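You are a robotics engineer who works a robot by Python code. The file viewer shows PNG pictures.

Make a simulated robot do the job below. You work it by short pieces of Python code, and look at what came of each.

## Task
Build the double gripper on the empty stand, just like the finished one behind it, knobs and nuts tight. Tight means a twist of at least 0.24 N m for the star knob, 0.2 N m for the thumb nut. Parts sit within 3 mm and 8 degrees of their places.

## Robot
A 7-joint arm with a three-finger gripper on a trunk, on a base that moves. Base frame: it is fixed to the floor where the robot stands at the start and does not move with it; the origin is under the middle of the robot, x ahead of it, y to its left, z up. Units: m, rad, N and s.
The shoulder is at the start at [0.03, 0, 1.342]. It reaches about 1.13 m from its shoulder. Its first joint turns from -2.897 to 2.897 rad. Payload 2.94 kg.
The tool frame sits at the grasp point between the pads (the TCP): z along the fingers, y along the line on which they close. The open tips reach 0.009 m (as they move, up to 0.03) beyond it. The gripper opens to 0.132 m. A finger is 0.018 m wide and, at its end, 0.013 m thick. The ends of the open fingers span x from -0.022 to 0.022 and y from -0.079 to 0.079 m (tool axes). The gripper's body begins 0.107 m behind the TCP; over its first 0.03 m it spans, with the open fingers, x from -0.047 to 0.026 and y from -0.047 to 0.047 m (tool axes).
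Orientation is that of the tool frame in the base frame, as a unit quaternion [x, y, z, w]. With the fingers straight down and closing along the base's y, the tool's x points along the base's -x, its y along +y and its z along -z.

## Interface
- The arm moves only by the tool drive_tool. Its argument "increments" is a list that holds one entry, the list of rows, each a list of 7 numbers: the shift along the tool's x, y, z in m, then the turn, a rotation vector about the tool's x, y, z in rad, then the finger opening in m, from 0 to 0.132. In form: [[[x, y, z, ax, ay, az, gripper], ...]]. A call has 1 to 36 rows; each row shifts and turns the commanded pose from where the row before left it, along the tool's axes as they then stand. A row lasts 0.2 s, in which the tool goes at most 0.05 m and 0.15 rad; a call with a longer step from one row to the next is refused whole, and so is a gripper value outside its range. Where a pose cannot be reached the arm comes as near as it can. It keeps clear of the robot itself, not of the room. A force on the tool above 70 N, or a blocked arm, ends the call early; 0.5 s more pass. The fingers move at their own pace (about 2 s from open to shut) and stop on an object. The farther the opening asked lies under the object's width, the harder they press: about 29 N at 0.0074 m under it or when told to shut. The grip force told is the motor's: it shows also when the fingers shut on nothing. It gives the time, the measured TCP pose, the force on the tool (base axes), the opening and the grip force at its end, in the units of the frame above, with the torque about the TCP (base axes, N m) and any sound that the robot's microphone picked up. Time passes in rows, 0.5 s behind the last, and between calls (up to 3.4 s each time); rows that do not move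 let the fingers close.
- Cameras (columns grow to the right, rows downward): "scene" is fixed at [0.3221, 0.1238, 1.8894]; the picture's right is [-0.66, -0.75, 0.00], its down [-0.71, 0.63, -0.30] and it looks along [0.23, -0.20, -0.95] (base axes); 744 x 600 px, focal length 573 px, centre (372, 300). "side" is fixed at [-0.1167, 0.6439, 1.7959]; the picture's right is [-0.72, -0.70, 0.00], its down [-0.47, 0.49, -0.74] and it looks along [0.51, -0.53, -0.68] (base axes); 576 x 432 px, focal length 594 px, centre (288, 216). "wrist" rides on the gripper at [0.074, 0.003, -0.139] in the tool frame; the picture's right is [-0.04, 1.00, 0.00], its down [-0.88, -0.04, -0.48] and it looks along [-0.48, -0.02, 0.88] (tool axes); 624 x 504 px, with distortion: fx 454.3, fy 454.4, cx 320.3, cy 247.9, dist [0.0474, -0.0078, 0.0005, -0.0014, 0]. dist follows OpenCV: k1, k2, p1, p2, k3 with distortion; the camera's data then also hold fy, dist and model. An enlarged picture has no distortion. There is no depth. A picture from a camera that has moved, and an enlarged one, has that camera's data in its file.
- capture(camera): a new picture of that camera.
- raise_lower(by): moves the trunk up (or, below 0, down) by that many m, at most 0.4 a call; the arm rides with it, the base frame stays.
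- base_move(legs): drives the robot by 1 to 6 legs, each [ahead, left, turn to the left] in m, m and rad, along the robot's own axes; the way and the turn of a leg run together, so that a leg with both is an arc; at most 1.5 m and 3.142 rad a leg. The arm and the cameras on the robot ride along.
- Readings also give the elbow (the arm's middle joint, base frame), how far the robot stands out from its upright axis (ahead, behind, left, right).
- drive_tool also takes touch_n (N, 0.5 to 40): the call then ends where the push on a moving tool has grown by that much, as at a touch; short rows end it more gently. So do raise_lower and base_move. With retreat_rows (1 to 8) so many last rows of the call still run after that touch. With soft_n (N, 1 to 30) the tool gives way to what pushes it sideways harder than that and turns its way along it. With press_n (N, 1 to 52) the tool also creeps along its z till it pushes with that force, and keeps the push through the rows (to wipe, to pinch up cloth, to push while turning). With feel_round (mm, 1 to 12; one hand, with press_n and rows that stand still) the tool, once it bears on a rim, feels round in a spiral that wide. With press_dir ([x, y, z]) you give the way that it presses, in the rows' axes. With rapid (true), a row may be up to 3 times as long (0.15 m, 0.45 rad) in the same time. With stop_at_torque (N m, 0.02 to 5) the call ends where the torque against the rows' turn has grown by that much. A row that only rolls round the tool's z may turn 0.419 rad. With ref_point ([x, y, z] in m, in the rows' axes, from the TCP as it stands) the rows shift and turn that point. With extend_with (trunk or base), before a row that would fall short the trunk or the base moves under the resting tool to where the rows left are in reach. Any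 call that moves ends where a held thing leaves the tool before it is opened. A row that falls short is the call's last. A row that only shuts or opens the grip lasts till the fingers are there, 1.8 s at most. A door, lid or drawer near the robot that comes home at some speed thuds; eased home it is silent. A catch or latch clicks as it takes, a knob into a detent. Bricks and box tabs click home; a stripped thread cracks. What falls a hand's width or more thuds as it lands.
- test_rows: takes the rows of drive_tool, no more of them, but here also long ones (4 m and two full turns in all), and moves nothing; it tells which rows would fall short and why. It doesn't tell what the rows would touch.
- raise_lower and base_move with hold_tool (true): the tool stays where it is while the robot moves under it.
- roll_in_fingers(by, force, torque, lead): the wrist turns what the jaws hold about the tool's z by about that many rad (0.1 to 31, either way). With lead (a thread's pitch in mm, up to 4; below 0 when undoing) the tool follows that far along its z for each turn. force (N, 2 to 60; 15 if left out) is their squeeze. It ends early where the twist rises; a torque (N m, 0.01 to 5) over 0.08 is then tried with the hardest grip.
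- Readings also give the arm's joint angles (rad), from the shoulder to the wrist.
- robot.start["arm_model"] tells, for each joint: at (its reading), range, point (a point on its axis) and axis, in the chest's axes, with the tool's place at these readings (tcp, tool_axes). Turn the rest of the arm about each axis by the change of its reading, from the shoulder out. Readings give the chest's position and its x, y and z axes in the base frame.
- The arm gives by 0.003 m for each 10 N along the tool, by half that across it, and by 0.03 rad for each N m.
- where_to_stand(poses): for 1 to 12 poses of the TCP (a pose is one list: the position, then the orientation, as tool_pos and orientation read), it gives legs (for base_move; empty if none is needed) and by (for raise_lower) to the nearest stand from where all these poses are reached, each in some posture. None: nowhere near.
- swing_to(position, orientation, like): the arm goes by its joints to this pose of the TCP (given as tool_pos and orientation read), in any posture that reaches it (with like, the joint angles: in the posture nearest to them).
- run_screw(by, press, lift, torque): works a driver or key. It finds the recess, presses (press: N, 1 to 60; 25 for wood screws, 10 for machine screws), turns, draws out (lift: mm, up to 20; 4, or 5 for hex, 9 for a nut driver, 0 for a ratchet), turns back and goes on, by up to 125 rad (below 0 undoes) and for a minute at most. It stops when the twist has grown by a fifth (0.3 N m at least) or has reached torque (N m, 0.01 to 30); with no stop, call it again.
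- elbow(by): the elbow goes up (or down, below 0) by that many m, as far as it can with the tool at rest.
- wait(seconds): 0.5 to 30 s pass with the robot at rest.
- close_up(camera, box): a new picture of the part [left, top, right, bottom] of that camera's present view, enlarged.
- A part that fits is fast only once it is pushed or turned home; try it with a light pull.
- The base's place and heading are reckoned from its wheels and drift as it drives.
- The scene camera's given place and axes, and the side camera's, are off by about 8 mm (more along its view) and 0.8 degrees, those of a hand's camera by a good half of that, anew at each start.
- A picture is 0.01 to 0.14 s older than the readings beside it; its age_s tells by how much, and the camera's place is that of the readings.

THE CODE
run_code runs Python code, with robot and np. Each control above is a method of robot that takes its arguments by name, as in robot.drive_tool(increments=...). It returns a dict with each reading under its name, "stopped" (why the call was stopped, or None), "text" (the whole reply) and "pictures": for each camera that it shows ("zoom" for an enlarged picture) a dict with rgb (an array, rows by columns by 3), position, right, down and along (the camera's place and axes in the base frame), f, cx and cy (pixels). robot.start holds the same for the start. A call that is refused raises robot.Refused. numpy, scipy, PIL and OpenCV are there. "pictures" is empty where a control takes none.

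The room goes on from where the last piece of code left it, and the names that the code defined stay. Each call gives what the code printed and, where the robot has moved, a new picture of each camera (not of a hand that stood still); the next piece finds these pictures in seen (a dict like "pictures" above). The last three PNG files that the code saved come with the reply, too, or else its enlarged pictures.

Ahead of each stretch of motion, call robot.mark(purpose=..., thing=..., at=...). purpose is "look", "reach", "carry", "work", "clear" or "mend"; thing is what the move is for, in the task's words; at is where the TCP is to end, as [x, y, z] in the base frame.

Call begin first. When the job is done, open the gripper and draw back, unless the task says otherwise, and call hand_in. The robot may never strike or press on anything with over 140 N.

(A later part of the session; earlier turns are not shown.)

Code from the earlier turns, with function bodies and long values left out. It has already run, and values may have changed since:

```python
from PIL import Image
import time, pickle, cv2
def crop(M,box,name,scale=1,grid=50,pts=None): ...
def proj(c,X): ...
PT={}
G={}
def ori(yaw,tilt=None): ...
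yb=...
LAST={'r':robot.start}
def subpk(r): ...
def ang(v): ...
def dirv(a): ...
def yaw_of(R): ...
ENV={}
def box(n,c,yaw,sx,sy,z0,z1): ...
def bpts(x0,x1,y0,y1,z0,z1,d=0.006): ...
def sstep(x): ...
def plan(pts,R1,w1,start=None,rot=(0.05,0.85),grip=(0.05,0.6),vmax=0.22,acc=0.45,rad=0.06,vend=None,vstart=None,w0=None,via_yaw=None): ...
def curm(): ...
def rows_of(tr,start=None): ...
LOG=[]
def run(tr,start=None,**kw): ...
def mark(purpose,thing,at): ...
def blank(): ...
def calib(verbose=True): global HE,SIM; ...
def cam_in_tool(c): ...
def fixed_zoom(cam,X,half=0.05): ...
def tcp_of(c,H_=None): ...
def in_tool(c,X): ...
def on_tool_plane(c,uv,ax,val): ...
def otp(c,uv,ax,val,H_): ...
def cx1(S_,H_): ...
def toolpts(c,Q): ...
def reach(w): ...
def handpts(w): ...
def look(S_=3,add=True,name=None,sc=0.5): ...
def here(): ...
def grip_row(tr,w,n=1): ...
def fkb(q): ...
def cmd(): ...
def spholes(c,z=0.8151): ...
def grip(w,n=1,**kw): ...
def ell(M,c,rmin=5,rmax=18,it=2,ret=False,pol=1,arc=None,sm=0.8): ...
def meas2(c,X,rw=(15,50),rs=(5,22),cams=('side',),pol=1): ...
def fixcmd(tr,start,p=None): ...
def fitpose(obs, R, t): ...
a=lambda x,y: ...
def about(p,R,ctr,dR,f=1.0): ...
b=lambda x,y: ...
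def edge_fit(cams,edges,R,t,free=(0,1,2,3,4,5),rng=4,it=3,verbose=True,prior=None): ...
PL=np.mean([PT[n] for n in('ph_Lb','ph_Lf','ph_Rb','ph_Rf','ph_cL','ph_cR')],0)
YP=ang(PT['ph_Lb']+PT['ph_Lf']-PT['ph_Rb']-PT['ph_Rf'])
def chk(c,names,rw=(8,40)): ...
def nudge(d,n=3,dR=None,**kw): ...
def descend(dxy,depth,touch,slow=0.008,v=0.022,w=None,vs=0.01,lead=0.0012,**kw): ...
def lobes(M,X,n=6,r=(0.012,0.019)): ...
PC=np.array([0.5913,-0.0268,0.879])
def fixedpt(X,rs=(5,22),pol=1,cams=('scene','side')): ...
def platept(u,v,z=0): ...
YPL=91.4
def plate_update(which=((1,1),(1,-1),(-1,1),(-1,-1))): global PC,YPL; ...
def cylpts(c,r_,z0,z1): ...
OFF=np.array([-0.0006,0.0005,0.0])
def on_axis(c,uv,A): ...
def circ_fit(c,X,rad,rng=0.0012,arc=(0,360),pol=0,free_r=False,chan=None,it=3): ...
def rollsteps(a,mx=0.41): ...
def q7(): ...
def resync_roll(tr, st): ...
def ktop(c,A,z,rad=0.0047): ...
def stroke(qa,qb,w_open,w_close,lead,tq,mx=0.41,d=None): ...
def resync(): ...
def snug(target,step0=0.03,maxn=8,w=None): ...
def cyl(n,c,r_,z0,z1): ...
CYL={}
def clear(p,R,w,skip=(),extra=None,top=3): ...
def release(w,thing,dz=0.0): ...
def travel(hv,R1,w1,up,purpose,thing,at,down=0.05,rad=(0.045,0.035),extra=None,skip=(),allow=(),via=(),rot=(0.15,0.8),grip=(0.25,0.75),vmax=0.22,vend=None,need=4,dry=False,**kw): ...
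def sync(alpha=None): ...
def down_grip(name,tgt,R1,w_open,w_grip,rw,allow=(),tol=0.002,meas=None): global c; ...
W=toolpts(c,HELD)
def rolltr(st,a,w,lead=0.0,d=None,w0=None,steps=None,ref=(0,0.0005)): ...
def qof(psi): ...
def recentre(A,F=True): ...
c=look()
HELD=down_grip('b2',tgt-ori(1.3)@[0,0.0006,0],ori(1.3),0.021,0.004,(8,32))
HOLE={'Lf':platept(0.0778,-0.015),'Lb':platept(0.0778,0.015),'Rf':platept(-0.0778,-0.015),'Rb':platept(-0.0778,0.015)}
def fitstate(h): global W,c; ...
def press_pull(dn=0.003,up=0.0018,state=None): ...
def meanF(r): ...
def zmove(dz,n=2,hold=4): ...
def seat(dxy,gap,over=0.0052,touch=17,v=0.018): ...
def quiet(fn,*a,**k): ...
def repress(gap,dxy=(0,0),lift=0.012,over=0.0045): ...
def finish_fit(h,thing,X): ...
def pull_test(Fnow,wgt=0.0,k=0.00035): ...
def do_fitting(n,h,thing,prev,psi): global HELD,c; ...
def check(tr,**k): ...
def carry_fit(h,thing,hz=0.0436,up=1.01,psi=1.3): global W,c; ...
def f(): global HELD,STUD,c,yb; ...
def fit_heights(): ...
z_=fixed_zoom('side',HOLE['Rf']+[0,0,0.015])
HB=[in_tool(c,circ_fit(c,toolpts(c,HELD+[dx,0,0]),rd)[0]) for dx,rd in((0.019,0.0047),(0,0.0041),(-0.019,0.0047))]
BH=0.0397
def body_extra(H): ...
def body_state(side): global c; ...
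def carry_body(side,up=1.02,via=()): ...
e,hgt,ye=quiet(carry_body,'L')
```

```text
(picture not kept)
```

```python
def seat_body(side,e,hgt):
    sync(); r=descend(-e[:2]*0.6,hgt-0.0145,8,slow=0.003,lead=0.0015)
    e,hgt,ye=body_state(side)
    if r['stopped']: fixcmd(*LAST['tr']); return e,hgt,False
    r=descend(-e[:2]*0.7,hgt+0.0035,14,slow=0.006,v=0.018,lead=0.0015)
    e,hgt,ye=body_state(side)
    if r['stopped']: fixcmd(*LAST['tr'])
    return e,hgt,hgt<0.001
print(quiet(seat_body,'L',e,hgt))
```

```text
t 275.7 F [0.6, -0.8, -2.7] T [-0.01, -0.03, -0.02] w 0.0516 gf 28.6 stop stopped in row 9: the force on the tool chang
   seen bottom vs stud [-0.63  0.87] slip [-0.03 -0.05] bottom above plate 40.09 yaw err -0.17 ok [np.float64(0.72), np.float64(0.49), np.float64(0.56)]
(array([-0.0006,  0.0009, -0.0139]), np.float64(0.04009167533975688), False)
at 276 s; pictures: scene, wrist, side, none.png
```

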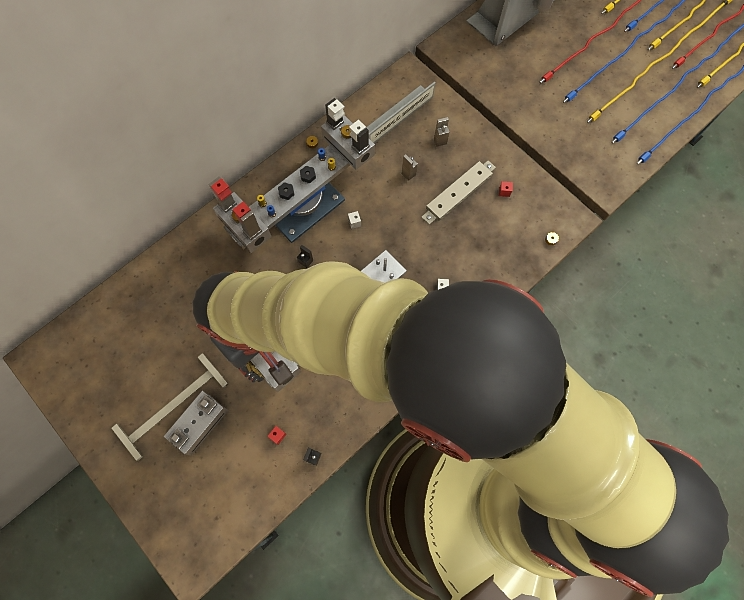

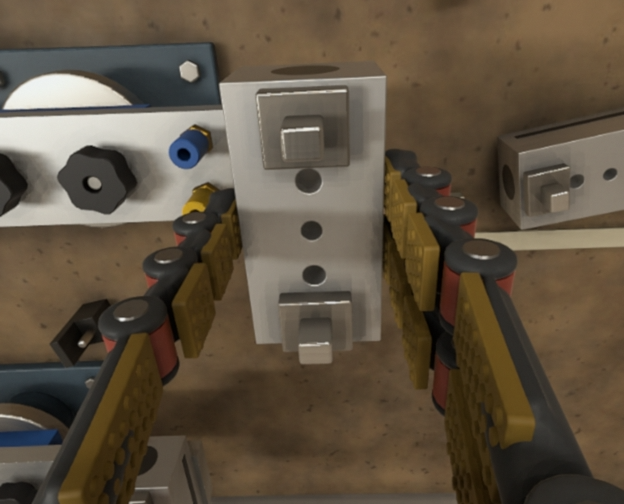

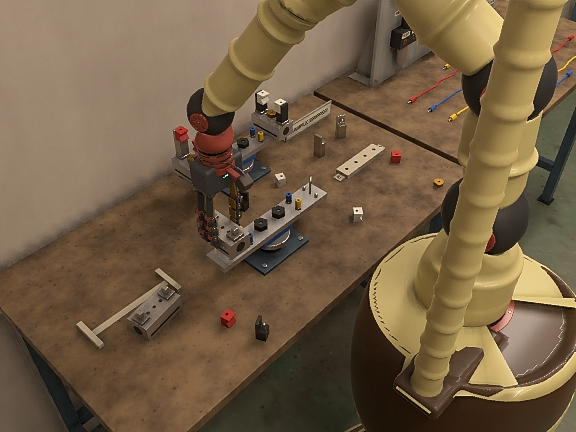

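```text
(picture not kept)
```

```python
def seat_body(side,e,hgt,g=0.6):
    r=descend(-e[:2]*g,hgt-0.0145,8,slow=0.003,lead=0.0004)
    e,hgt,ye=body_state(side)
    if r['stopped']: fixcmd(*LAST['tr']); return e,hgt,False
    r=descend(-e[:2]*0.6,hgt+0.0035,14,slow=0.006,v=0.018,lead=0.0015)
    e,hgt,ye=body_state(side)
    if r['stopped']: fixcmd(*LAST['tr'])
    return e,hgt,hgt<0.001
e,hgt,ok=quiet(seat_body,'L',np.array([-0.00063,0.00087,0]),0.0401,0.9); print(ok)
```

```text
t 277.9 F [-0.3, 0.0, -6.0] T [-0.01, 0.0, 0.0] w 0.0516 gf 27.6 stop None
   seen bottom vs stud [-0.8  0.8] slip [-0.03 -0.02] bottom above plate 14.68 yaw err -0.21 ok [np.float64(0.73), np.float64(0.46), np.float64(0.53)]
t 279.9 F [-2.6, 1.4, 3.3] T [0.04, -0.18, 0.02] w 0.0516 gf 28.8 stop None
   seen bottom vs stud [ 0.48 -0.18] slip [ 0.12 -0.08] bottom above plate 0.19 yaw err -0.15 ok [np.float64(0.72), np.float64(0.72), np.float64(0.6)]
True
at 280 s; pictures: scene, wrist, side, none.png
```

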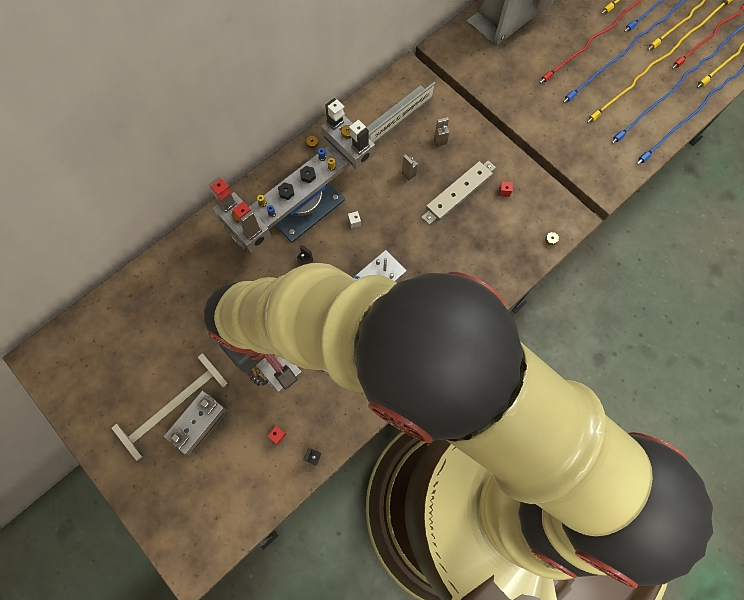

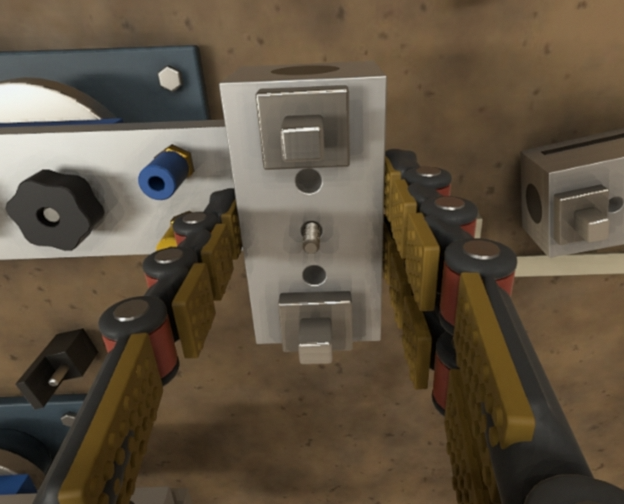

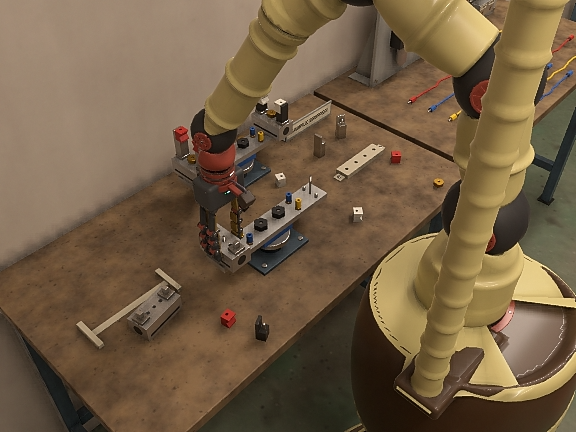

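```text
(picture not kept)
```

```python
def add_body(side):
    A=STUD[side]; ENV.pop('plate_s'+side,None); ENV.pop('plate_d'+side,None)
    box('body'+side,A,YPL-90,0.103,0.0516,0.879,0.9187); CYL['stud'+side]=(A,0.003,0.9187,0.933)
    for sg,n in((1,'b'),(-1,'f')):
        q=A+sg*0.0372*dirv(YPL-90); box('jaw'+side+n,q,YPL-90,0.0245,0.027,0.9187,0.9277); box('peg'+side+n,q,YPL-90,0.0105,0.0115,0.9277,0.9435)
def release(w,thing,dz=0.0):
    st=cmd(); mark('clear',thing,st[0]); return run([(st[0]+[0,0,dz],st[1],w)],start=st)
def ease_release(w,thing,dn=0.0012):
    st=cmd(); mark('clear',thing,st[0]); p=st[0]-[0,0,dn]; w0=LAST['wcmd']
    return run([(p,st[1],w0),(p,st[1],w0),(p,st[1],w)],start=st)
def f():
    global c,HELD
    add_body('L'); release(0.061,'gripper body',0.001)
    psi=16; PT['fRf']=HOLE['Rf']+[0,0,0.0255]; CYL['fRf']=CYL.pop('fitRf')
    tgt=PT['fRf']+[0,0,0.0108]-ori(psi)@[0,0.0006,0]; hv=tgt+[0,0,0.028]-OFF
    travel(hv,ori(psi),0.021,1.0,'mend','yellow fitting',tgt,down=0.05,rad=(0.03,0.035),rot=(0.3,0.8),grip=(0.3,0.75),allow=('bodyL',))
    c=look(); X=chk(c,['fRf'],(8,30))[0]; assert np.linalg.norm(X-PT['fRf'])<0.001
    HELD=down_grip('fRf',tgt,ori(psi),0.021,0.004,(8,32)); HELD=in_tool(c,on_axis(c,proj(c,toolpts(c,HELD)),HOLE['Rf']))
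    r=repress(0.0,lift=0.014,over=0.0035); a,b=fitstate('Rf'); assert 'snap' in r['text']
    ok=pull_test(meanF(r)[2]); assert ok
    r=ease_release(0.021,'yellow fitting'); assert 'pop' not in r['text']; CYL['fitRf']=CYL.pop('fRf')
quiet(f)
```

```text
t 282.1 F [-0.8, 0.7, -1.0] T [0.0, 0.02, -0.01] w 0.0609 gf 0.0 stop None
rows 11 clear [(2.9, 'bodyL', 0), (6.9, 'fitLb', 0), (7.6, 'fitLf', 0), (9.6, 'fRf', 10), (14.5, 'fitRb', 10)]
t 284.8 F [-1.0, 0.2, 0.2] T [-0.02, 0.0, -0.02] w 0.0206 gf 0.1 stop None
   fRf [-0.15  0.12] tool [-0.0007  0.0005  0.0389] ok 0.96 a 21.3
rows 5 clear [(3.9, 'fRf', 1), (6.2, 'knobR', 2), (7.1, 'plate', 4), (12.1, 'fitRb', 1)]
t 286.2 F [-0.4, 0.0, -0.4] T [-0.01, 0.0, 0.03] w 0.0206 gf 0.1 stop None
   fRf [-0.06 -0.01] tool [0.0004 0.0004 0.0108] ok 0.74 a 26.4
t 287.2 F [-0.1, 0.2, 1.8] T [0.0, -0.01, -0.02] w 0.0117 gf 22.5 stop None
   fRf [-0.12 -0.04] tool [0.0006 0.0007 0.011 ] ok 0.74 a 25.3
t 290.5 F [-2.0, 1.3, 10.5] T [0.02, 0.06, -0.02] w 0.0117 gf 22.9 stop None
    ['mean force: [-1.55, 0.32, 10.03]', : [3.316, -2.443]", 'heard: snap']
   rigid: xy [ 0.34 -0.06] above seat 0.49 | on axis: above seat 1.22 miss [ 0.01 -0.08] ok 0.88
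t 292.0 F [1.2, -1.2, 0.8] T [-0.06, -0.02, -0.06] w 0.0117 gf 23.0 stop None
   pull -> 1.54 N
t 293.1 F [2.8, 0.0, -1.0] T [-0.03, -0.11, 0.02] w 0.0117 gf 22.2 stop None
    ['mean force: [1.63, -0.68, -0.55]', : [3.316, -2.443]", 'heard: pop']
   pull -> -0.55 N
Traceback (most recent call last):
  File "code89", line 23, in <module>
    quiet(f)
    ~~~~~^^^
  File "code77", line 19, in quiet
    with contextlib.redirect_stdout(b): out=fn(*a,**k)
                                            ~~^^^^^^^^
  File "code89", line 21, in f
    ok=pull_test(meanF(r)[2]); assert ok
                                      ^^
AssertionError
at 293 s; pictures: scene, wrist, side, none.png
```

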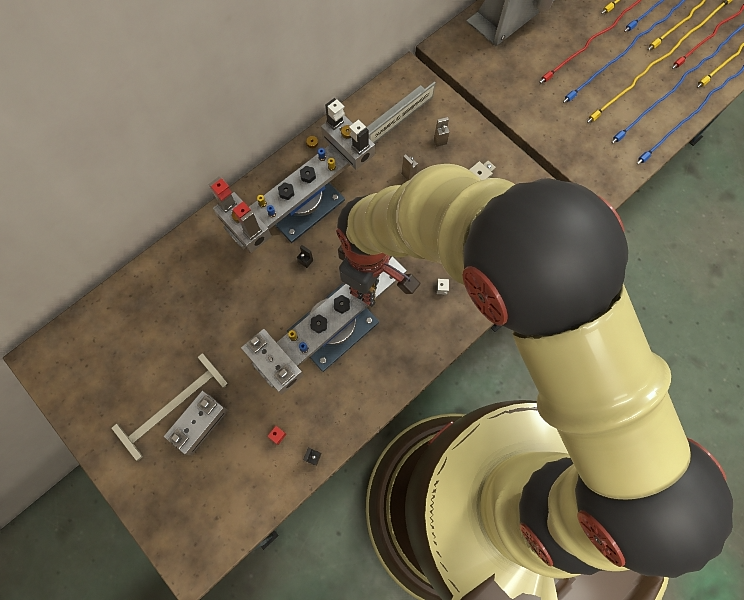

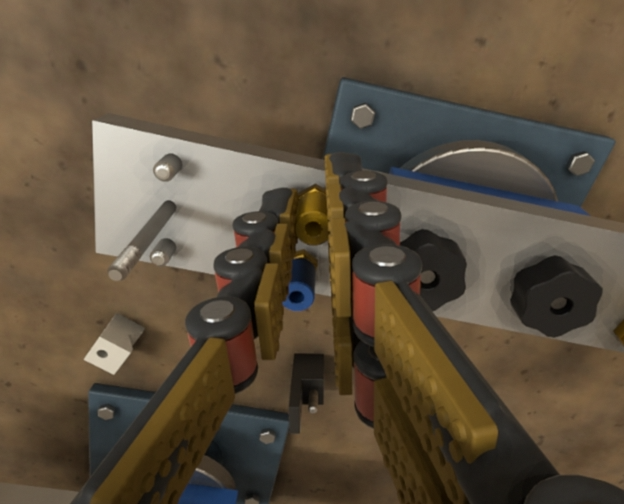

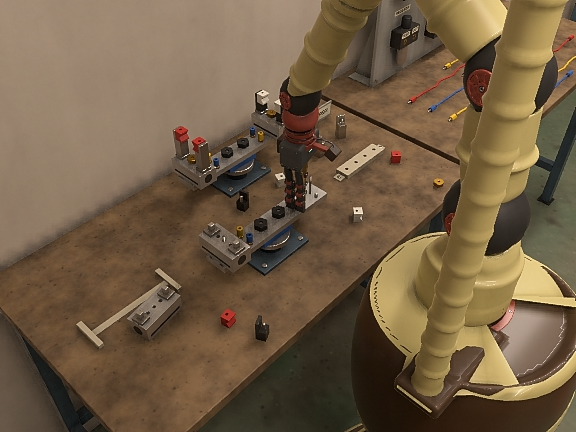

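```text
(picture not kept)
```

```python
a,b=fitstate('Rf'); print((here()[0]-cmd()[0])*1000)
for t in LOG[-4:]:
    d=dict(l.split(': ',1) for l in t.split('\n') if ': ' in l); print(d['t'],d['tool_pos'],d['joint angles'],d['chest position'],d.get('mean force'),d['wrist_torque'])
```

```text
locate n 44 rms px 0.44 dt mm [ 0.34 -0.1  -0.78] drot mrad [-1.1 -1.   0.8] sig [0.06 0.05 0.04 0.14 0.21 0.08]
   cam tcp [ 0.5784 -0.1048  0.9158] yaw 16.05 z [ 0.0028 -0.0045 -1.    ] read-cam mm [ 0.4 -1.   0.4]
   rigid: xy [-0.2   0.33] above seat 0.61 | on axis: above seat 0.31 miss [-0.06  0.37] ok 0.81
[-0.3614  0.9398 -0.0839]
287.2 [0.5791, -0.1015, 0.9136] [0.134, 0.108, 0.733, 1.815, -0.005, 0.48, -0.412] [0.1057, -0.04, 1.1888] [0.15, -0.04, 0.08] [0.0, -0.01, -0.02]
290.5 [0.5803, -0.103, 0.9148] [0.136, 0.113, 0.731, 1.812, -0.005, 0.482, -0.412] [0.1051, -0.04, 1.1888] [-1.55, 0.32, 10.03] [0.02, 0.06, -0.02]
292.0 [0.5802, -0.103, 0.9149] [0.134, 0.108, 0.731, 1.815, -0.009, 0.48, -0.407] [0.1058, -0.0412, 1.1897] [0.84, -0.71, 1.54] [-0.06, -0.02, -0.06]
293.1 [0.5802, -0.1031, 0.9147] [0.134, 0.106, 0.733, 1.819, -0.007, 0.478, -0.41] [0.106, -0.0411, 1.1897] [1.63, -0.68, -0.55] [-0.03, -0.11, 0.02]
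at 293 s; pictures: none.png
```

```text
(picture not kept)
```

```python
def f():
    e=toolpts(c,HELD)-HOLE['Rf']
    r=repress(0.0,dxy=(0.0001,-0.0002),lift=0.016,over=0.0058); a,b=fitstate('Rf'); assert 'snap' in r['text']
    F=meanF(r)[2]; r=zmove(F*0.00035,n=3,hold=4); print('   pull',meanF(r))
    for i in range(6):
        F=meanF(r)[2]
        if 'pop' in r['text'] or F<-2.2: break
        r=zmove(0.00028+max(0,F-1.5)*0.0003,n=1,hold=4); print('   pull',meanF(r))
    fitstate('Rf')
quiet(f)
```

```text
t 296.6 F [-2.2, 0.5, 14.6] T [0.02, 0.03, -0.03] w 0.0117 gf 22.0 stop None
    ['mean force: [-2.33, -0.05, 13.8]', : [3.316, -2.443]", 'heard: snap']
   rigid: xy [ 0.33 -0.07] above seat 0.55 | on axis: above seat 1.28 miss [ 0.02 -0.11] ok 0.86
t 298.1 F [1.1, -0.3, 2.1] T [-0.1, -0.04, -0.03] w 0.0117 gf 22.7 stop None
   pull [ 0.59 -0.89  1.03]
t 299.2 F [1.3, -1.5, 0.9] T [-0.1, -0.07, -0.06] w 0.0117 gf 22.1 stop None
   pull [ 1.31 -0.98  1.51]
t 300.3 F [1.4, -1.2, 1.7] T [-0.05, -0.07, 0.0] w 0.0117 gf 22.7 stop None
   pull [ 1.82 -0.92  1.6 ]
t 301.4 F [0.1, 0.5, -2.1] T [-0.03, -0.05, 0.0] w 0.0117 gf 21.7 stop None
   pull [-0.03  0.51 -1.15]
t 302.5 F [-1.4, 0.5, -2.3] T [-0.02, -0.05, 0.04] w 0.0117 gf 22.2 stop None
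   pull [-0.99  0.84 -1.51]
t 303.6 F [-1.3, 1.8, -1.4] T [-0.02, 0.0, 0.01] w 0.0115 gf 22.8 stop None
   pull [-1.64  1.24 -1.78]
t 304.7 F [-1.0, 1.2, -2.1] T [-0.02, -0.05, 0.01] w 0.0115 gf 22.4 stop None
   pull [-1.36  0.95 -1.63]
   rigid: xy [ 0.29 -0.14] above seat 0.58 | on axis: above seat 1.27 miss [ 0.02 -0.13] ok 0.89
at 305 s; pictures: scene, wrist, side, none.png
```

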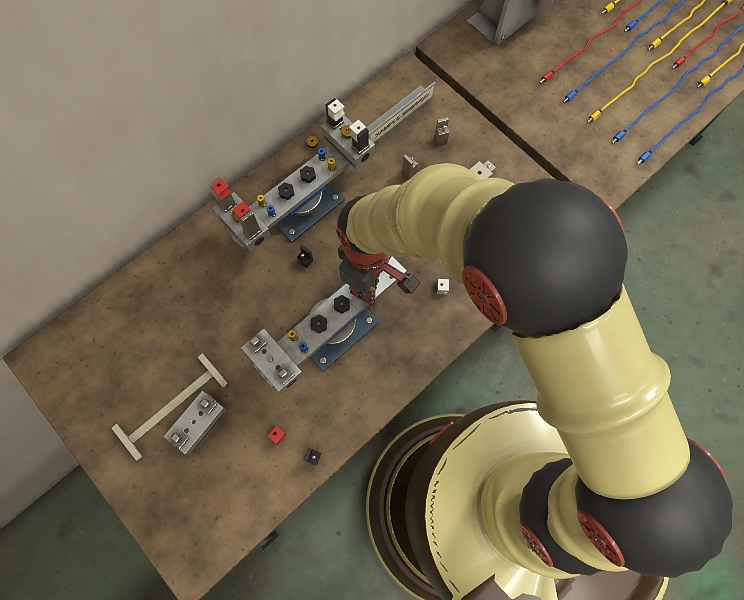

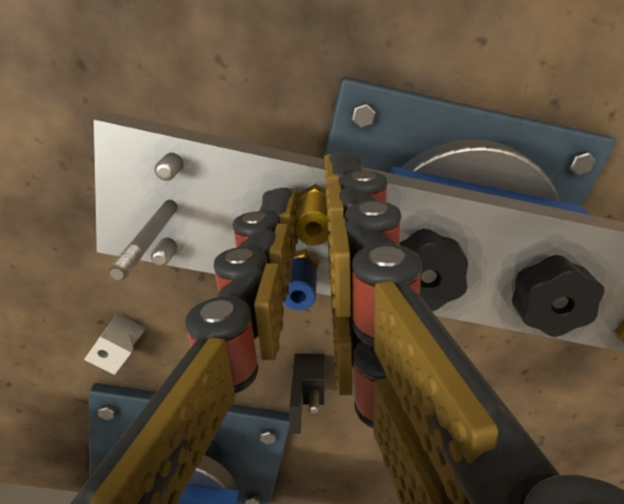

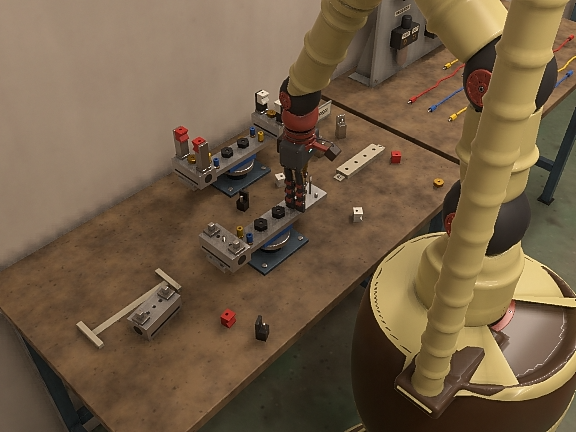

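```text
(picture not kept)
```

```python
def f():
    global c,HELD,HB
    r=ease_release(0.021,'yellow fitting',0.0018); assert 'pop' not in r['text']; CYL['fitRf']=CYL.pop('fRf')
    yb=-77.8; tgt=np.array([*PT['B2c'][:2],0.851]); hv=tgt+[0,0,0.05]-OFF
    travel(hv,ori(yb),0.064,1.0,'reach','gripper body',tgt,down=0.10,rad=(0.04,0.06),rot=(0.2,0.85),grip=(0.2,0.7),allow=('fitRf',))
    c=look(); X=chk(c,['B2c'],(12,40))[0]; assert np.linalg.norm(X-PT['B2c'])<0.001
    fit_heights()
    HELD=down_grip('B2c',tgt,ori(yb),0.062,0.042,(12,45),allow=('B2','B2p'))
    HB=[in_tool(c,circ_fit(c,toolpts(c,HELD+[dx,0,0]),rd)[0]) for dx,rd in((0.019,0.0047),(0,0.0041),(-0.019,0.0047))]
    ENV.pop('B2');ENV.pop('B2p')
    return carry_body('R',up=1.05)
e,hgt,ye=quiet(f); print(np.array(HB)); print([l for l in LAST['out'].split('\n') if 'above plate' in l])
```

```text
t 305.8 F [-0.4, -0.6, 2.9] T [0.02, 0.03, -0.01] w 0.0209 gf 0.0 stop None
rows 21 clear [(2.9, 'fitRf', 0), (7.0, 'knobR', 0), (11.1, 'fitRb', 0), (21.2, 'B2p', 20), (27.0, 'pegLb', 8)]
t 310.6 F [-0.5, 0.2, -0.7] T [0.0, 0.03, -0.01] w 0.0637 gf 0.0 stop None
   B2c [-0.07 -0.02] tool [0.0001 0.0017 0.0623] ok 1.00 a 26.7
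rows 7 clear [(5.0, 'B2', 4), (17.1, 'Hbar', 6), (18.9, 'B2p', 1)]
t 312.4 F [-0.7, -0.3, -1.0] T [0.01, 0.0, 0.0] w 0.0624 gf 0.1 stop None
   B2c [ 0.01 -0.09] tool [-0.0001  0.0002  0.0113] ok 0.97 a 34.3
t 313.3 F [0.8, -1.9, 1.9] T [-0.05, -0.22, -0.12] w 0.0516 gf 28.6 stop None
   B2c [-0.27  0.01] tool [ 0.0004 -0.0001  0.0112] ok 0.92 a 34.3
rows 24 clear [(4.0, 'plate_sR', 23), (9.4, 'table', 0), (20.0, 'Hbar', 0), (24.1, 'HeR', 0), (41.9, 'fitRb', 23)]
t 319.3 F [0.6, -0.1, -6.7] T [0.02, 0.03, 0.0] w 0.0516 gf 28.3 stop None
   seen bottom vs stud [2.   0.94] slip [ 0.09 -0.08] bottom above plate 58.48 yaw err -0.01 ok [np.float64(0.79), np.float64(0.49), np.float64(0.61)]
[[ 0.0193 -0.0001  0.0112]
 [ 0.0004 -0.0001  0.0112]
 [-0.0186 -0.0001  0.0112]]
['Lf top above plate 26.15 miss [0. 0.] ok 0.67', 'Lb top above plate 26.09 miss [-0.03 -0.04] ok 0.68', 'Rf top above plate 26.15 miss [-0.01 -0.01] ok 0.76', 'Rb top above plate 26.14 miss [-0.08 -0.08] ok 0.70', '   seen bottom vs stud [2.   0.94] slip [ 0.09 -0.08] bottom above plate 58.48 yaw err -0.01 ok [np.float64(0.79), np.float64(0.49), np.float64(0.61)]']
at 319 s; pictures: scene, wrist, side, none.png
```

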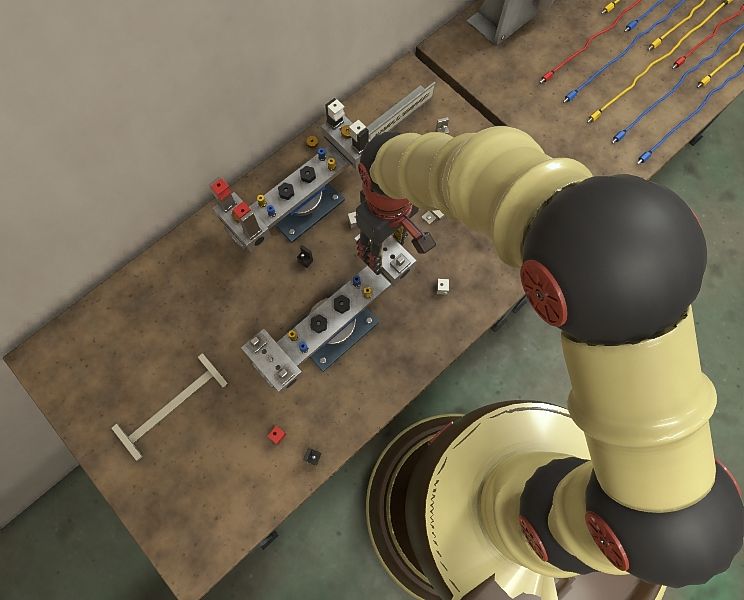

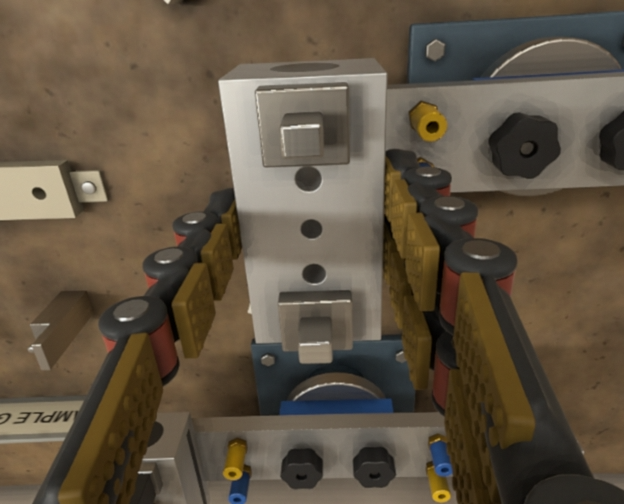

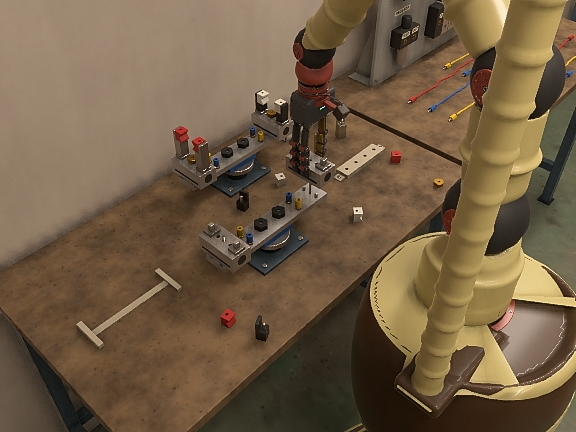

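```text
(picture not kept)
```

```python
def f(e,hgt):
    sync(); r=descend([-e[0]*0.95,-e[1]*0.6],hgt-0.044,8,slow=0.002,lead=0.0025)
    e,hgt,ye=body_state('R')
    if r['stopped']: fixcmd(*LAST['tr']); return e,hgt,False
    return seat_body('R',e if np.hypot(*e[:2])>0.0005 else e*0,hgt)
e,hgt,ok=quiet(f,e,hgt); print(ok)
```

```text
t 320.8 F [0.4, 0.7, -5.4] T [-0.04, 0.03, -0.02] w 0.0516 gf 28.7 stop None
   seen bottom vs stud [0.2  0.34] slip [ 0.1  -0.08] bottom above plate 44.14 yaw err -0.01 ok [np.float64(0.79), np.float64(0.43), np.float64(0.6)]
t 323.1 F [-0.5, -0.1, -5.6] T [-0.02, 0.02, -0.03] w 0.0516 gf 29.0 stop None
   seen bottom vs stud [0.58 0.06] slip [ 0.06 -0.08] bottom above plate 15.02 yaw err 0.03 ok [np.float64(0.78), np.float64(0.46), np.float64(0.61)]
t 325.1 F [-0.5, -2.1, 5.5] T [0.06, 0.32, 0.1] w 0.0516 gf 28.5 stop None
   seen bottom vs stud [-0.1  -0.12] slip [-0.02  0.1 ] bottom above plate 0.11 yaw err -0.01 ok [np.float64(0.8), np.float64(0.79), np.float64(0.63)]
True
at 325 s; pictures: scene, wrist, side, none.png
```

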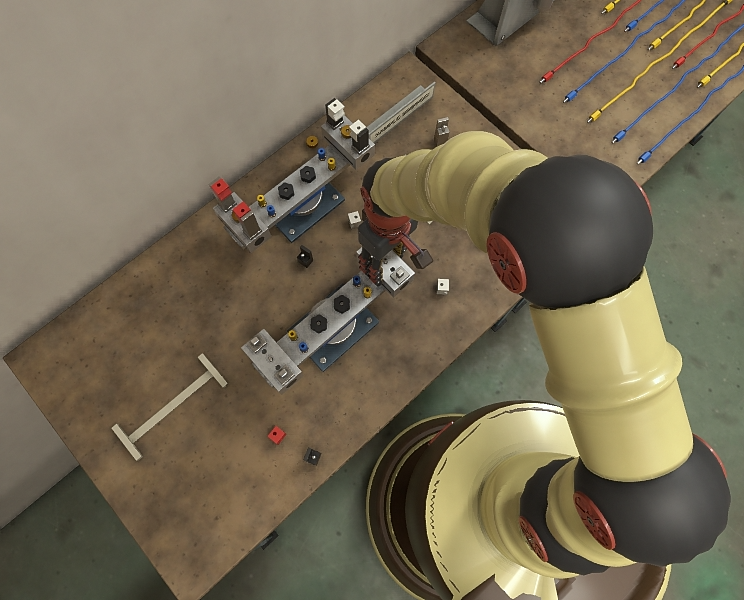

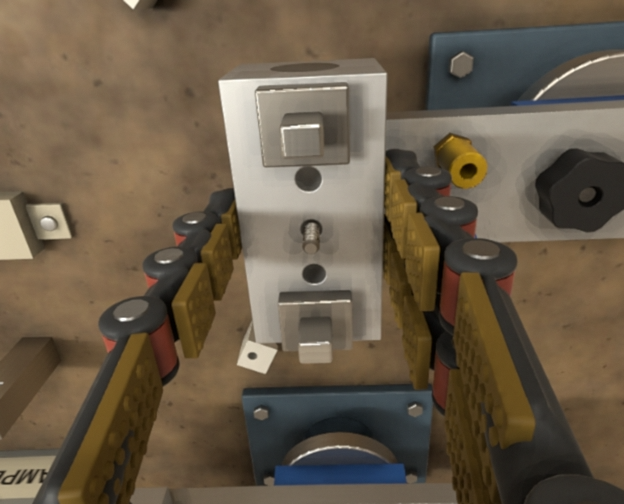

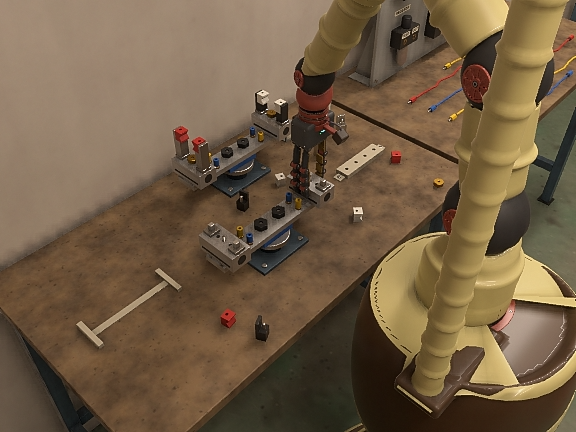

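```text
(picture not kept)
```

```python
add_body('R')
A=STUD['L']; zc=fixed_zoom('scene',A-[0,0,0.005]); zs=fixed_zoom('side',A-[0,0,0.005])
def bodypt(side,v,u,z): return np.array([*STUD[side][:2],0.9187])+v*dirv(YPL-90)+u*dirv(YPL)+[0,0,z]
def wire(im,cam,boxes,off,sc,side):
    for (v0,v1,u0,u1,z0,z1) in boxes:
        for z in(z0,z1):
            P=(proj(cam,np.array([bodypt(side,v,u,z) for v,u in((v0,u0),(v1,u0),(v1,u1),(v0,u1))]))-off)*sc-0.5
            cv2.polylines(im,[np.round(P*16).astype(np.int32)],True,(0,255,0),1,cv2.LINE_AA,4)
    return im
BX=[(sg*0.0372-0.012,sg*0.0372+0.012,-0.0135,0.0135,0.009,0.009) for sg in(1,-1)]+[(sg*0.0372-0.005,sg*0.0372+0.005,-0.006,0.006,0.024,0.024) for sg in(1,-1)]
Image.fromarray(np.hstack([wire(crop(zc,[222,150,522,450],None,2.4,50),zc,BX,(222,150),2.4,'L'),wire(crop(zs,[138,66,438,366],None,2.4,50),zs,BX,(138,66),2.4,'L'),wire(crop(c,[720,200,1170,1150],None,720/950,100),c,BX,(720,200),720/950,'R')])).save('s1.png')
```

```text
at 325 s; pictures: s1.png
```

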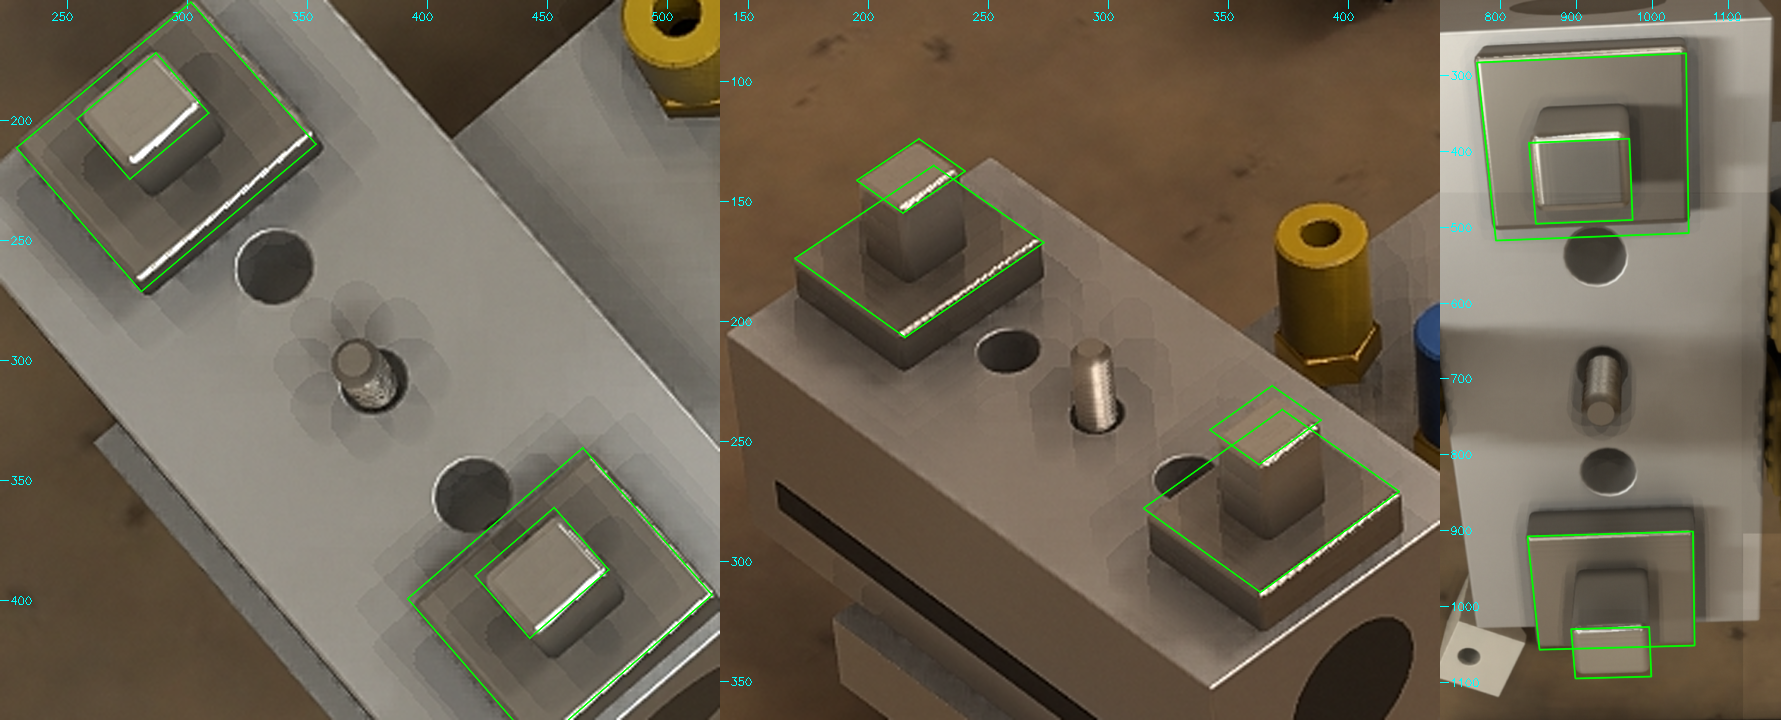

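```python
def add_body(side):
    A=STUD[side]
    box('body'+side,A,YPL-90,0.103,0.0516,0.879,0.9187); CYL['stud'+side]=(A,0.003,0.9187,0.933)
    for sg,n in((1,'b'),(-1,'f')):
        q=A+sg*0.0378*dirv(YPL-90); box('jaw'+side+n,q,YPL-90,0.0237,0.0265,0.9187,0.9273); box('peg'+side+n,q,YPL-90,0.0096,0.0116,0.9273,0.9425)
add_body('L');add_body('R')
NH=0.0157; P0=YPL-90
def nut_state(side):
    global c,W
    c=look(add=False); W=toolpts(c,HELD); X,rd,ok=circ_fit(c,W,0.0036,rng=0.001,free_r=True); Y=on_axis(c,proj(c,X),STUD[side]); p,R=here()
    print('   seen vs stud',((X-STUD[side])[:2]*1000).round(2),'rigid bottom above body %.2f'%((W[2]-NH-0.9187)*1000),'| on axis %.2f'%((Y[2]-NH-0.9187)*1000),'miss',((Y-STUD[side])[:2]*1000).round(2),'ok %.2f'%ok,'tips over jaw %.1f'%((p[2]-0.0296-0.9273)*1000))
    return X,Y
def f():
    global c,HELD
    release(0.061,'gripper body',0.002)
    psi=P0+33; tgt=np.array([*PT['nut1'][:2],0.815-0.009+0.0296])-ori(psi)@[0,0.0003,0]; hv=tgt+[0,0,0.028]-OFF
    travel(hv,ori(psi),0.036,1.0,'reach','thumb nut',tgt,down=0.10,rad=(0.03,0.07),rot=(0.25,0.8),grip=(0.25,0.7),allow=('bodyR',))
    c=look(); X=chk(c,['nut1'],(10,35))[0]; assert np.linalg.norm(X-PT['nut1'])<0.001
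    HELD=down_grip('nut1',tgt,ori(psi),0.034,0.019,(10,40))
    CYL.pop('nut1'); R1=ori(psi); hv=STUD['R']+[0,0,0.005+NH]-R1@HELD-OFF
    travel(hv,R1,LAST['wcmd'],1.0,'carry','thumb nut',hv-[0,0,0.015],down=0.045,rad=(0.09,0.028),extra=cylpts(HELD,0.0128,HELD[2],HELD[2]+NH),allow=('table',),vend=(0.012,0.035),need=3)
    return nut_state('R')
X,Y=quiet(f); print(HELD)
```

```text
t 326.8 F [0.5, 0.1, 0.6] T [0.03, 0.0, 0.0] w 0.0603 gf 0.1 stop None
rows 15 clear [(4.7, 'bodyR', 0), (7.9, 'fitRb', 0), (7.9, 'fitRf', 0), (17.6, 'jawRb', 1), (17.8, 'jawRf', 1)]
t 330.3 F [0.4, 0.3, 0.1] T [-0.02, 0.01, 0.02] w 0.0361 gf 0.0 stop None
   nut1 [0.1 0.1] tool [-0.0006  0.002   0.0481] ok 0.83 a 25.4
rows 5 clear [(4.4, 'nut1', 2), (6.4, 'table', 4), (100.2, 'rp1', 4)]
t 332.4 F [0.5, 0.6, 0.1] T [0.03, 0.0, -0.03] w 0.0336 gf 0.0 stop None
   nut1 [0.08 0.07] tool [-0.0005 -0.0009  0.0211] ok 0.86 a 28.9
t 334.3 F [-0.3, 0.0, -0.3] T [0.02, 0.0, 0.02] w 0.0243 gf 16.8 stop None
   nut1 [-0.86  1.12] tool [0.0005 0.     0.0209] ok 0.85 a 29.1
rows 17 clear [(4.4, 'pegRf', 16), (5.0, 'studR', 16), (8.0, 'table', 0), (15.1, 'pegRb', 16), (53.4, 'jawRf', 12)]
t 338.7 F [0.2, -0.2, -0.6] T [-0.01, 0.02, 0.02] w 0.0243 gf 17.5 stop None
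   seen vs stud [-1.11  2.65] rigid bottom above body 19.90 | on axis 20.47 miss [-1.34  2.53] ok 0.76 tips over jaw 18.2
[0.0005 0.     0.0209]
at 339 s; pictures: scene, wrist, side, none.png
```

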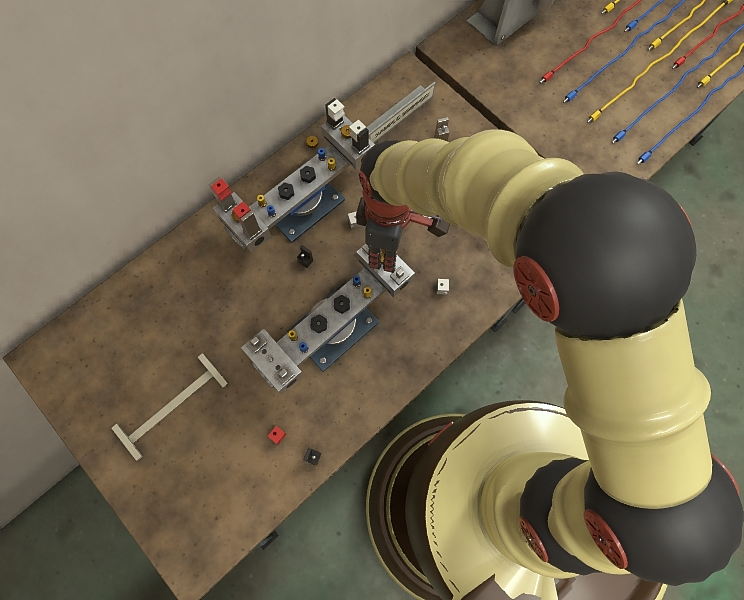

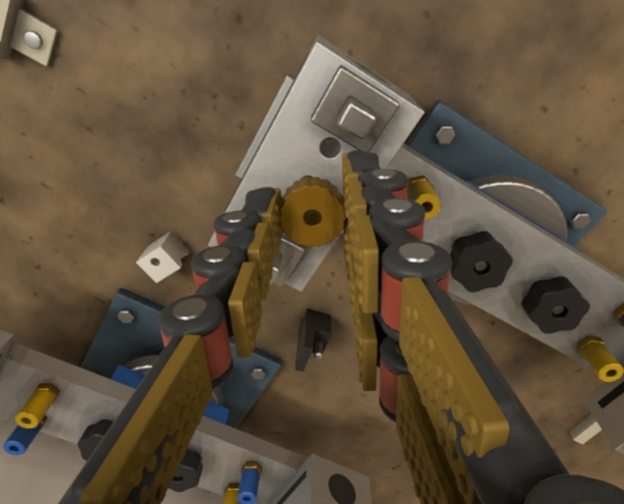

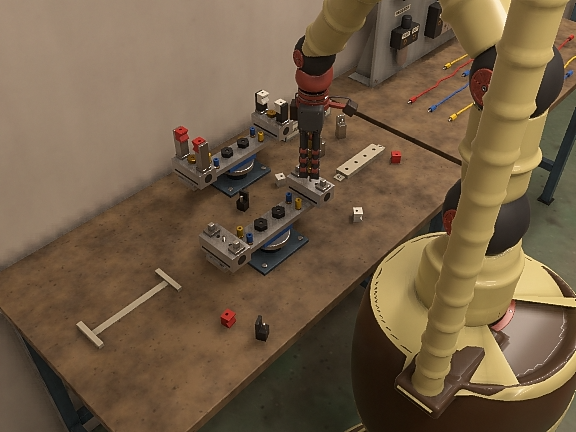

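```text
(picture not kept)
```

```python
def f(X):
    sync(); e=X-STUD['R']; nudge([-e[0]*0.9,-e[1]*0.78,-0.0038]); X,Y=nut_state('R'); e=X-STUD['R']; assert np.hypot(*e[:2])<0.0013
    r=descend(-e[:2]*0.6,0.0145,4,v=0.012,lead=0.001); X,Y=nut_state('R')
    if r['stopped']: fixcmd(*LAST['tr'])
    return X,Y
X,Y=quiet(f,X)
p,R=here()
for dpsi in(-40,-37,-34,34,37,40): print(dpsi,[clear(np.array([*STUD['R'][:2],0.9585]),ori(P0+dpsi),w,skip=('studR',),top=2) for w in(0.0245,0.030)])
```

```text
t 339.6 F [0.2, -0.5, -0.5] T [0.03, 0.0, 0.0] w 0.0243 gf 17.1 stop None
   seen vs stud [0.35 0.17] rigid bottom above body 16.49 | on axis 17.34 miss [ 0.01 -0.01] ok 0.74 tips over jaw 14.8
t 341.8 F [1.1, 0.9, -1.8] T [0.0, -0.03, 0.05] w 0.0243 gf 17.7 stop stopped in row 8: the force on the tool changed b
   seen vs stud [0.12 0.02] rigid bottom above body 4.42 | on axis 4.68 miss [ 0.02 -0.04] ok 0.71 tips over jaw 2.7
-40 [[(-0.1, 'pegRb'), (1.7, 'jawRb')], [(0.9, 'pegRb'), (1.4, 'jawRb')]]
-37 [[(1.1, 'pegRb'), (1.7, 'jawRb')], [(1.2, 'pegRb'), (1.4, 'jawRb')]]
-34 [[(1.7, 'jawRb'), (2.9, 'pegRb')], [(1.4, 'jawRb'), (2.2, 'pegRb')]]
34 [[(1.7, 'jawRf'), (2.9, 'pegRf')], [(1.4, 'jawRf'), (2.2, 'pegRf')]]
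37 [[(1.1, 'pegRf'), (1.7, 'jawRf')], [(1.2, 'pegRf'), (1.4, 'jawRf')]]
40 [[(-0.1, 'pegRf'), (1.7, 'jawRf')], [(0.9, 'pegRf'), (1.4, 'jawRf')]]
at 342 s; pictures: scene, wrist, side, none.png
```

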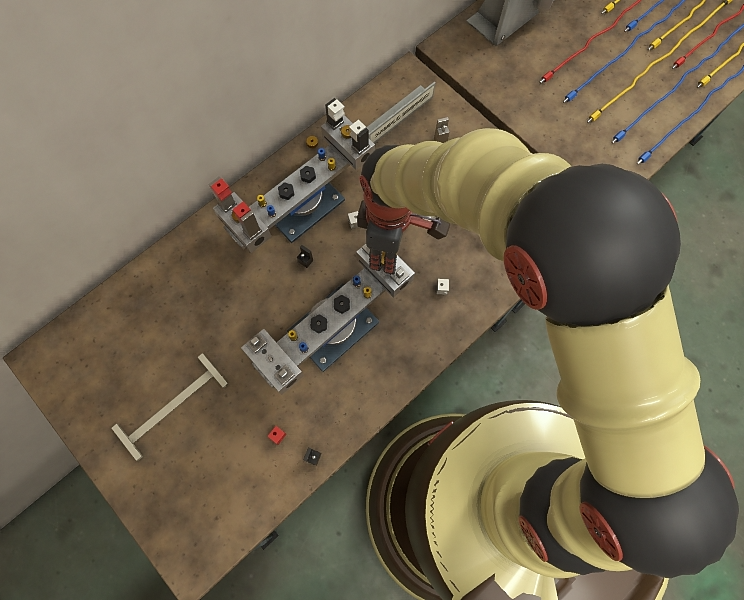

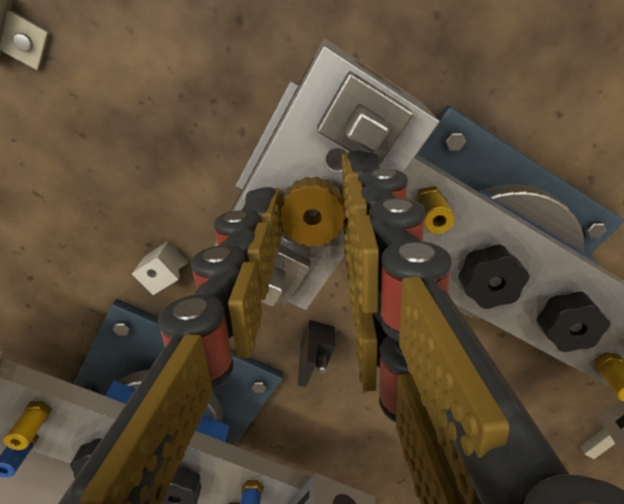

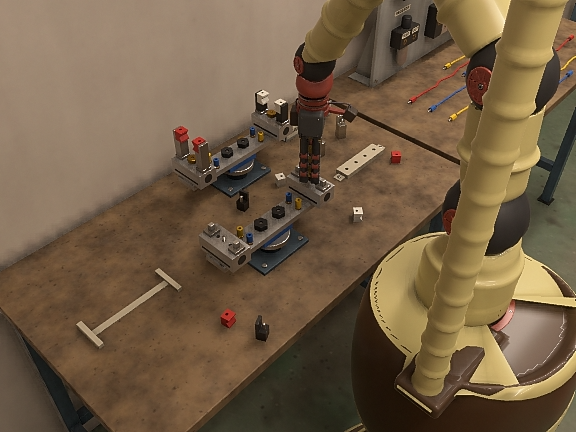

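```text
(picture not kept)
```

```python
AMP=34; WO,WC=0.030,0.019
def nut_strokes(n,first=False,d=None,tq=0.12,lead=0.0,wc=None):
    wc=wc or WC; st=cmd(); tr=[]; s=st; marks=[]
    for i in range(n):
        y=yaw_of(s[1])
        if not(first and i==0):
            tr+=[(s[0],s[1],WO)]+rolltr(s,np.radians(y-(P0+AMP)),WO,d=d if i==0 else None,ref=(0,0.0003)); s=tr[-1][:2]; tr+=[(s[0],s[1],wc)]; y=P0+AMP
            tr+=rolltr(s,np.radians(y-(P0-AMP)),wc,ref=(0,0.0003),lead=lead)
        else: tr+=rolltr(s,np.radians(y-(P0-AMP)),wc,ref=HELD[:2],d=d)
        s=tr[-1][:2]; marks.append(len(tr))
    r=run(tr,start=st,stop_at_torque=tq); LAST['tr']=(tr,st); return r
def nut_z(side,zguess):
    global c
    c=look(add=False); X,rd,ok=circ_fit(c,[*STUD[side][:2],zguess],0.0036,rng=0.001,free_r=True); Y=on_axis(c,proj(c,X),STUD[side]); p,R=here()
    print('   seen gap %.2f'%((Y[2]-NH-0.9187)*1000),'miss',((Y-STUD[side])[:2]*1000).round(2),'ok %.2f r %.2f'%(ok,rd*1000),'tips over jaw %.1f'%((p[2]-0.0296-0.9273)*1000),'nut in tool',in_tool(c,Y),'yaw %.1f'%yaw_of(R)); return Y[2]
mark('work','thumb nut',cmd()[0]-[0,0,0.001])
def f():
    r=nut_strokes(3,first=True,d=[0,0,-0.001]); assert not r['stopped']; return nut_z('R',Y[2]-0.0005)
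zn=quiet(f)
```

```text
t 349.9 F [0.3, 2.7, 0.7] T [0.09, -0.02, 0.03] w 0.0255 gf 17.0 stop None
   seen gap 4.19 miss [-0.03 -0.04] ok 0.82 r 3.64 tips over jaw 2.0 nut in tool [-0.0003  0.0001  0.0203] yaw -32.4
at 350 s; pictures: scene, wrist, side, none.png
```

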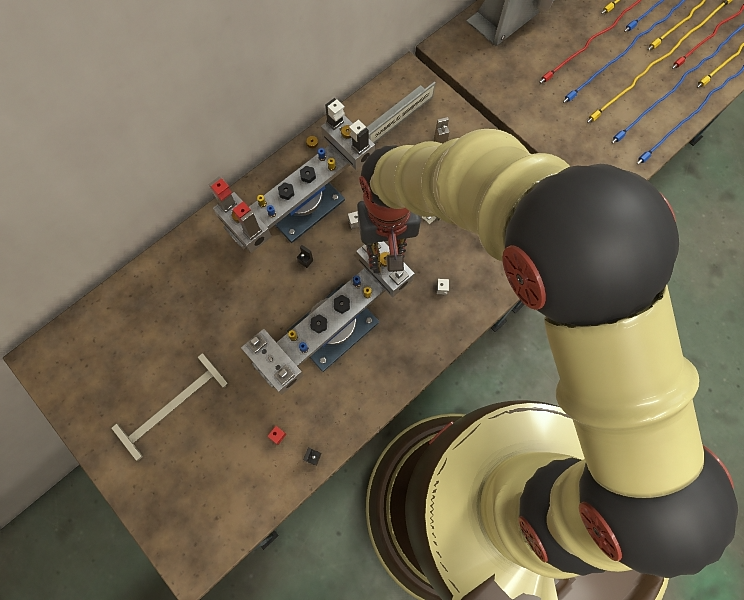

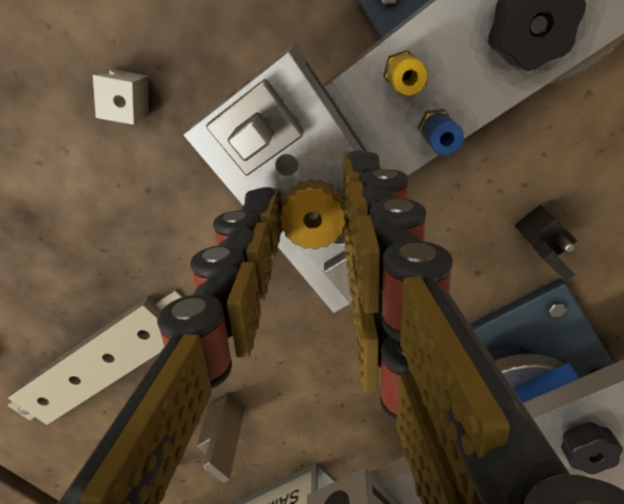

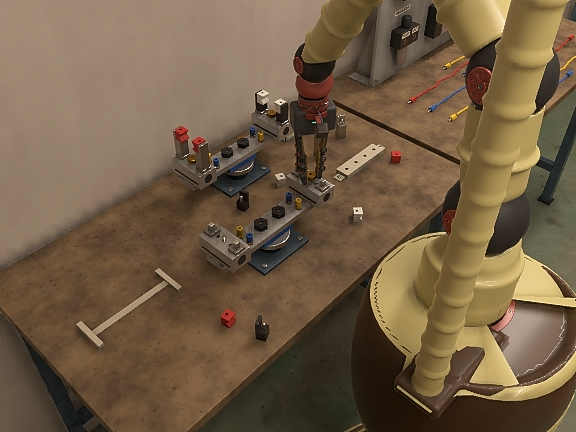

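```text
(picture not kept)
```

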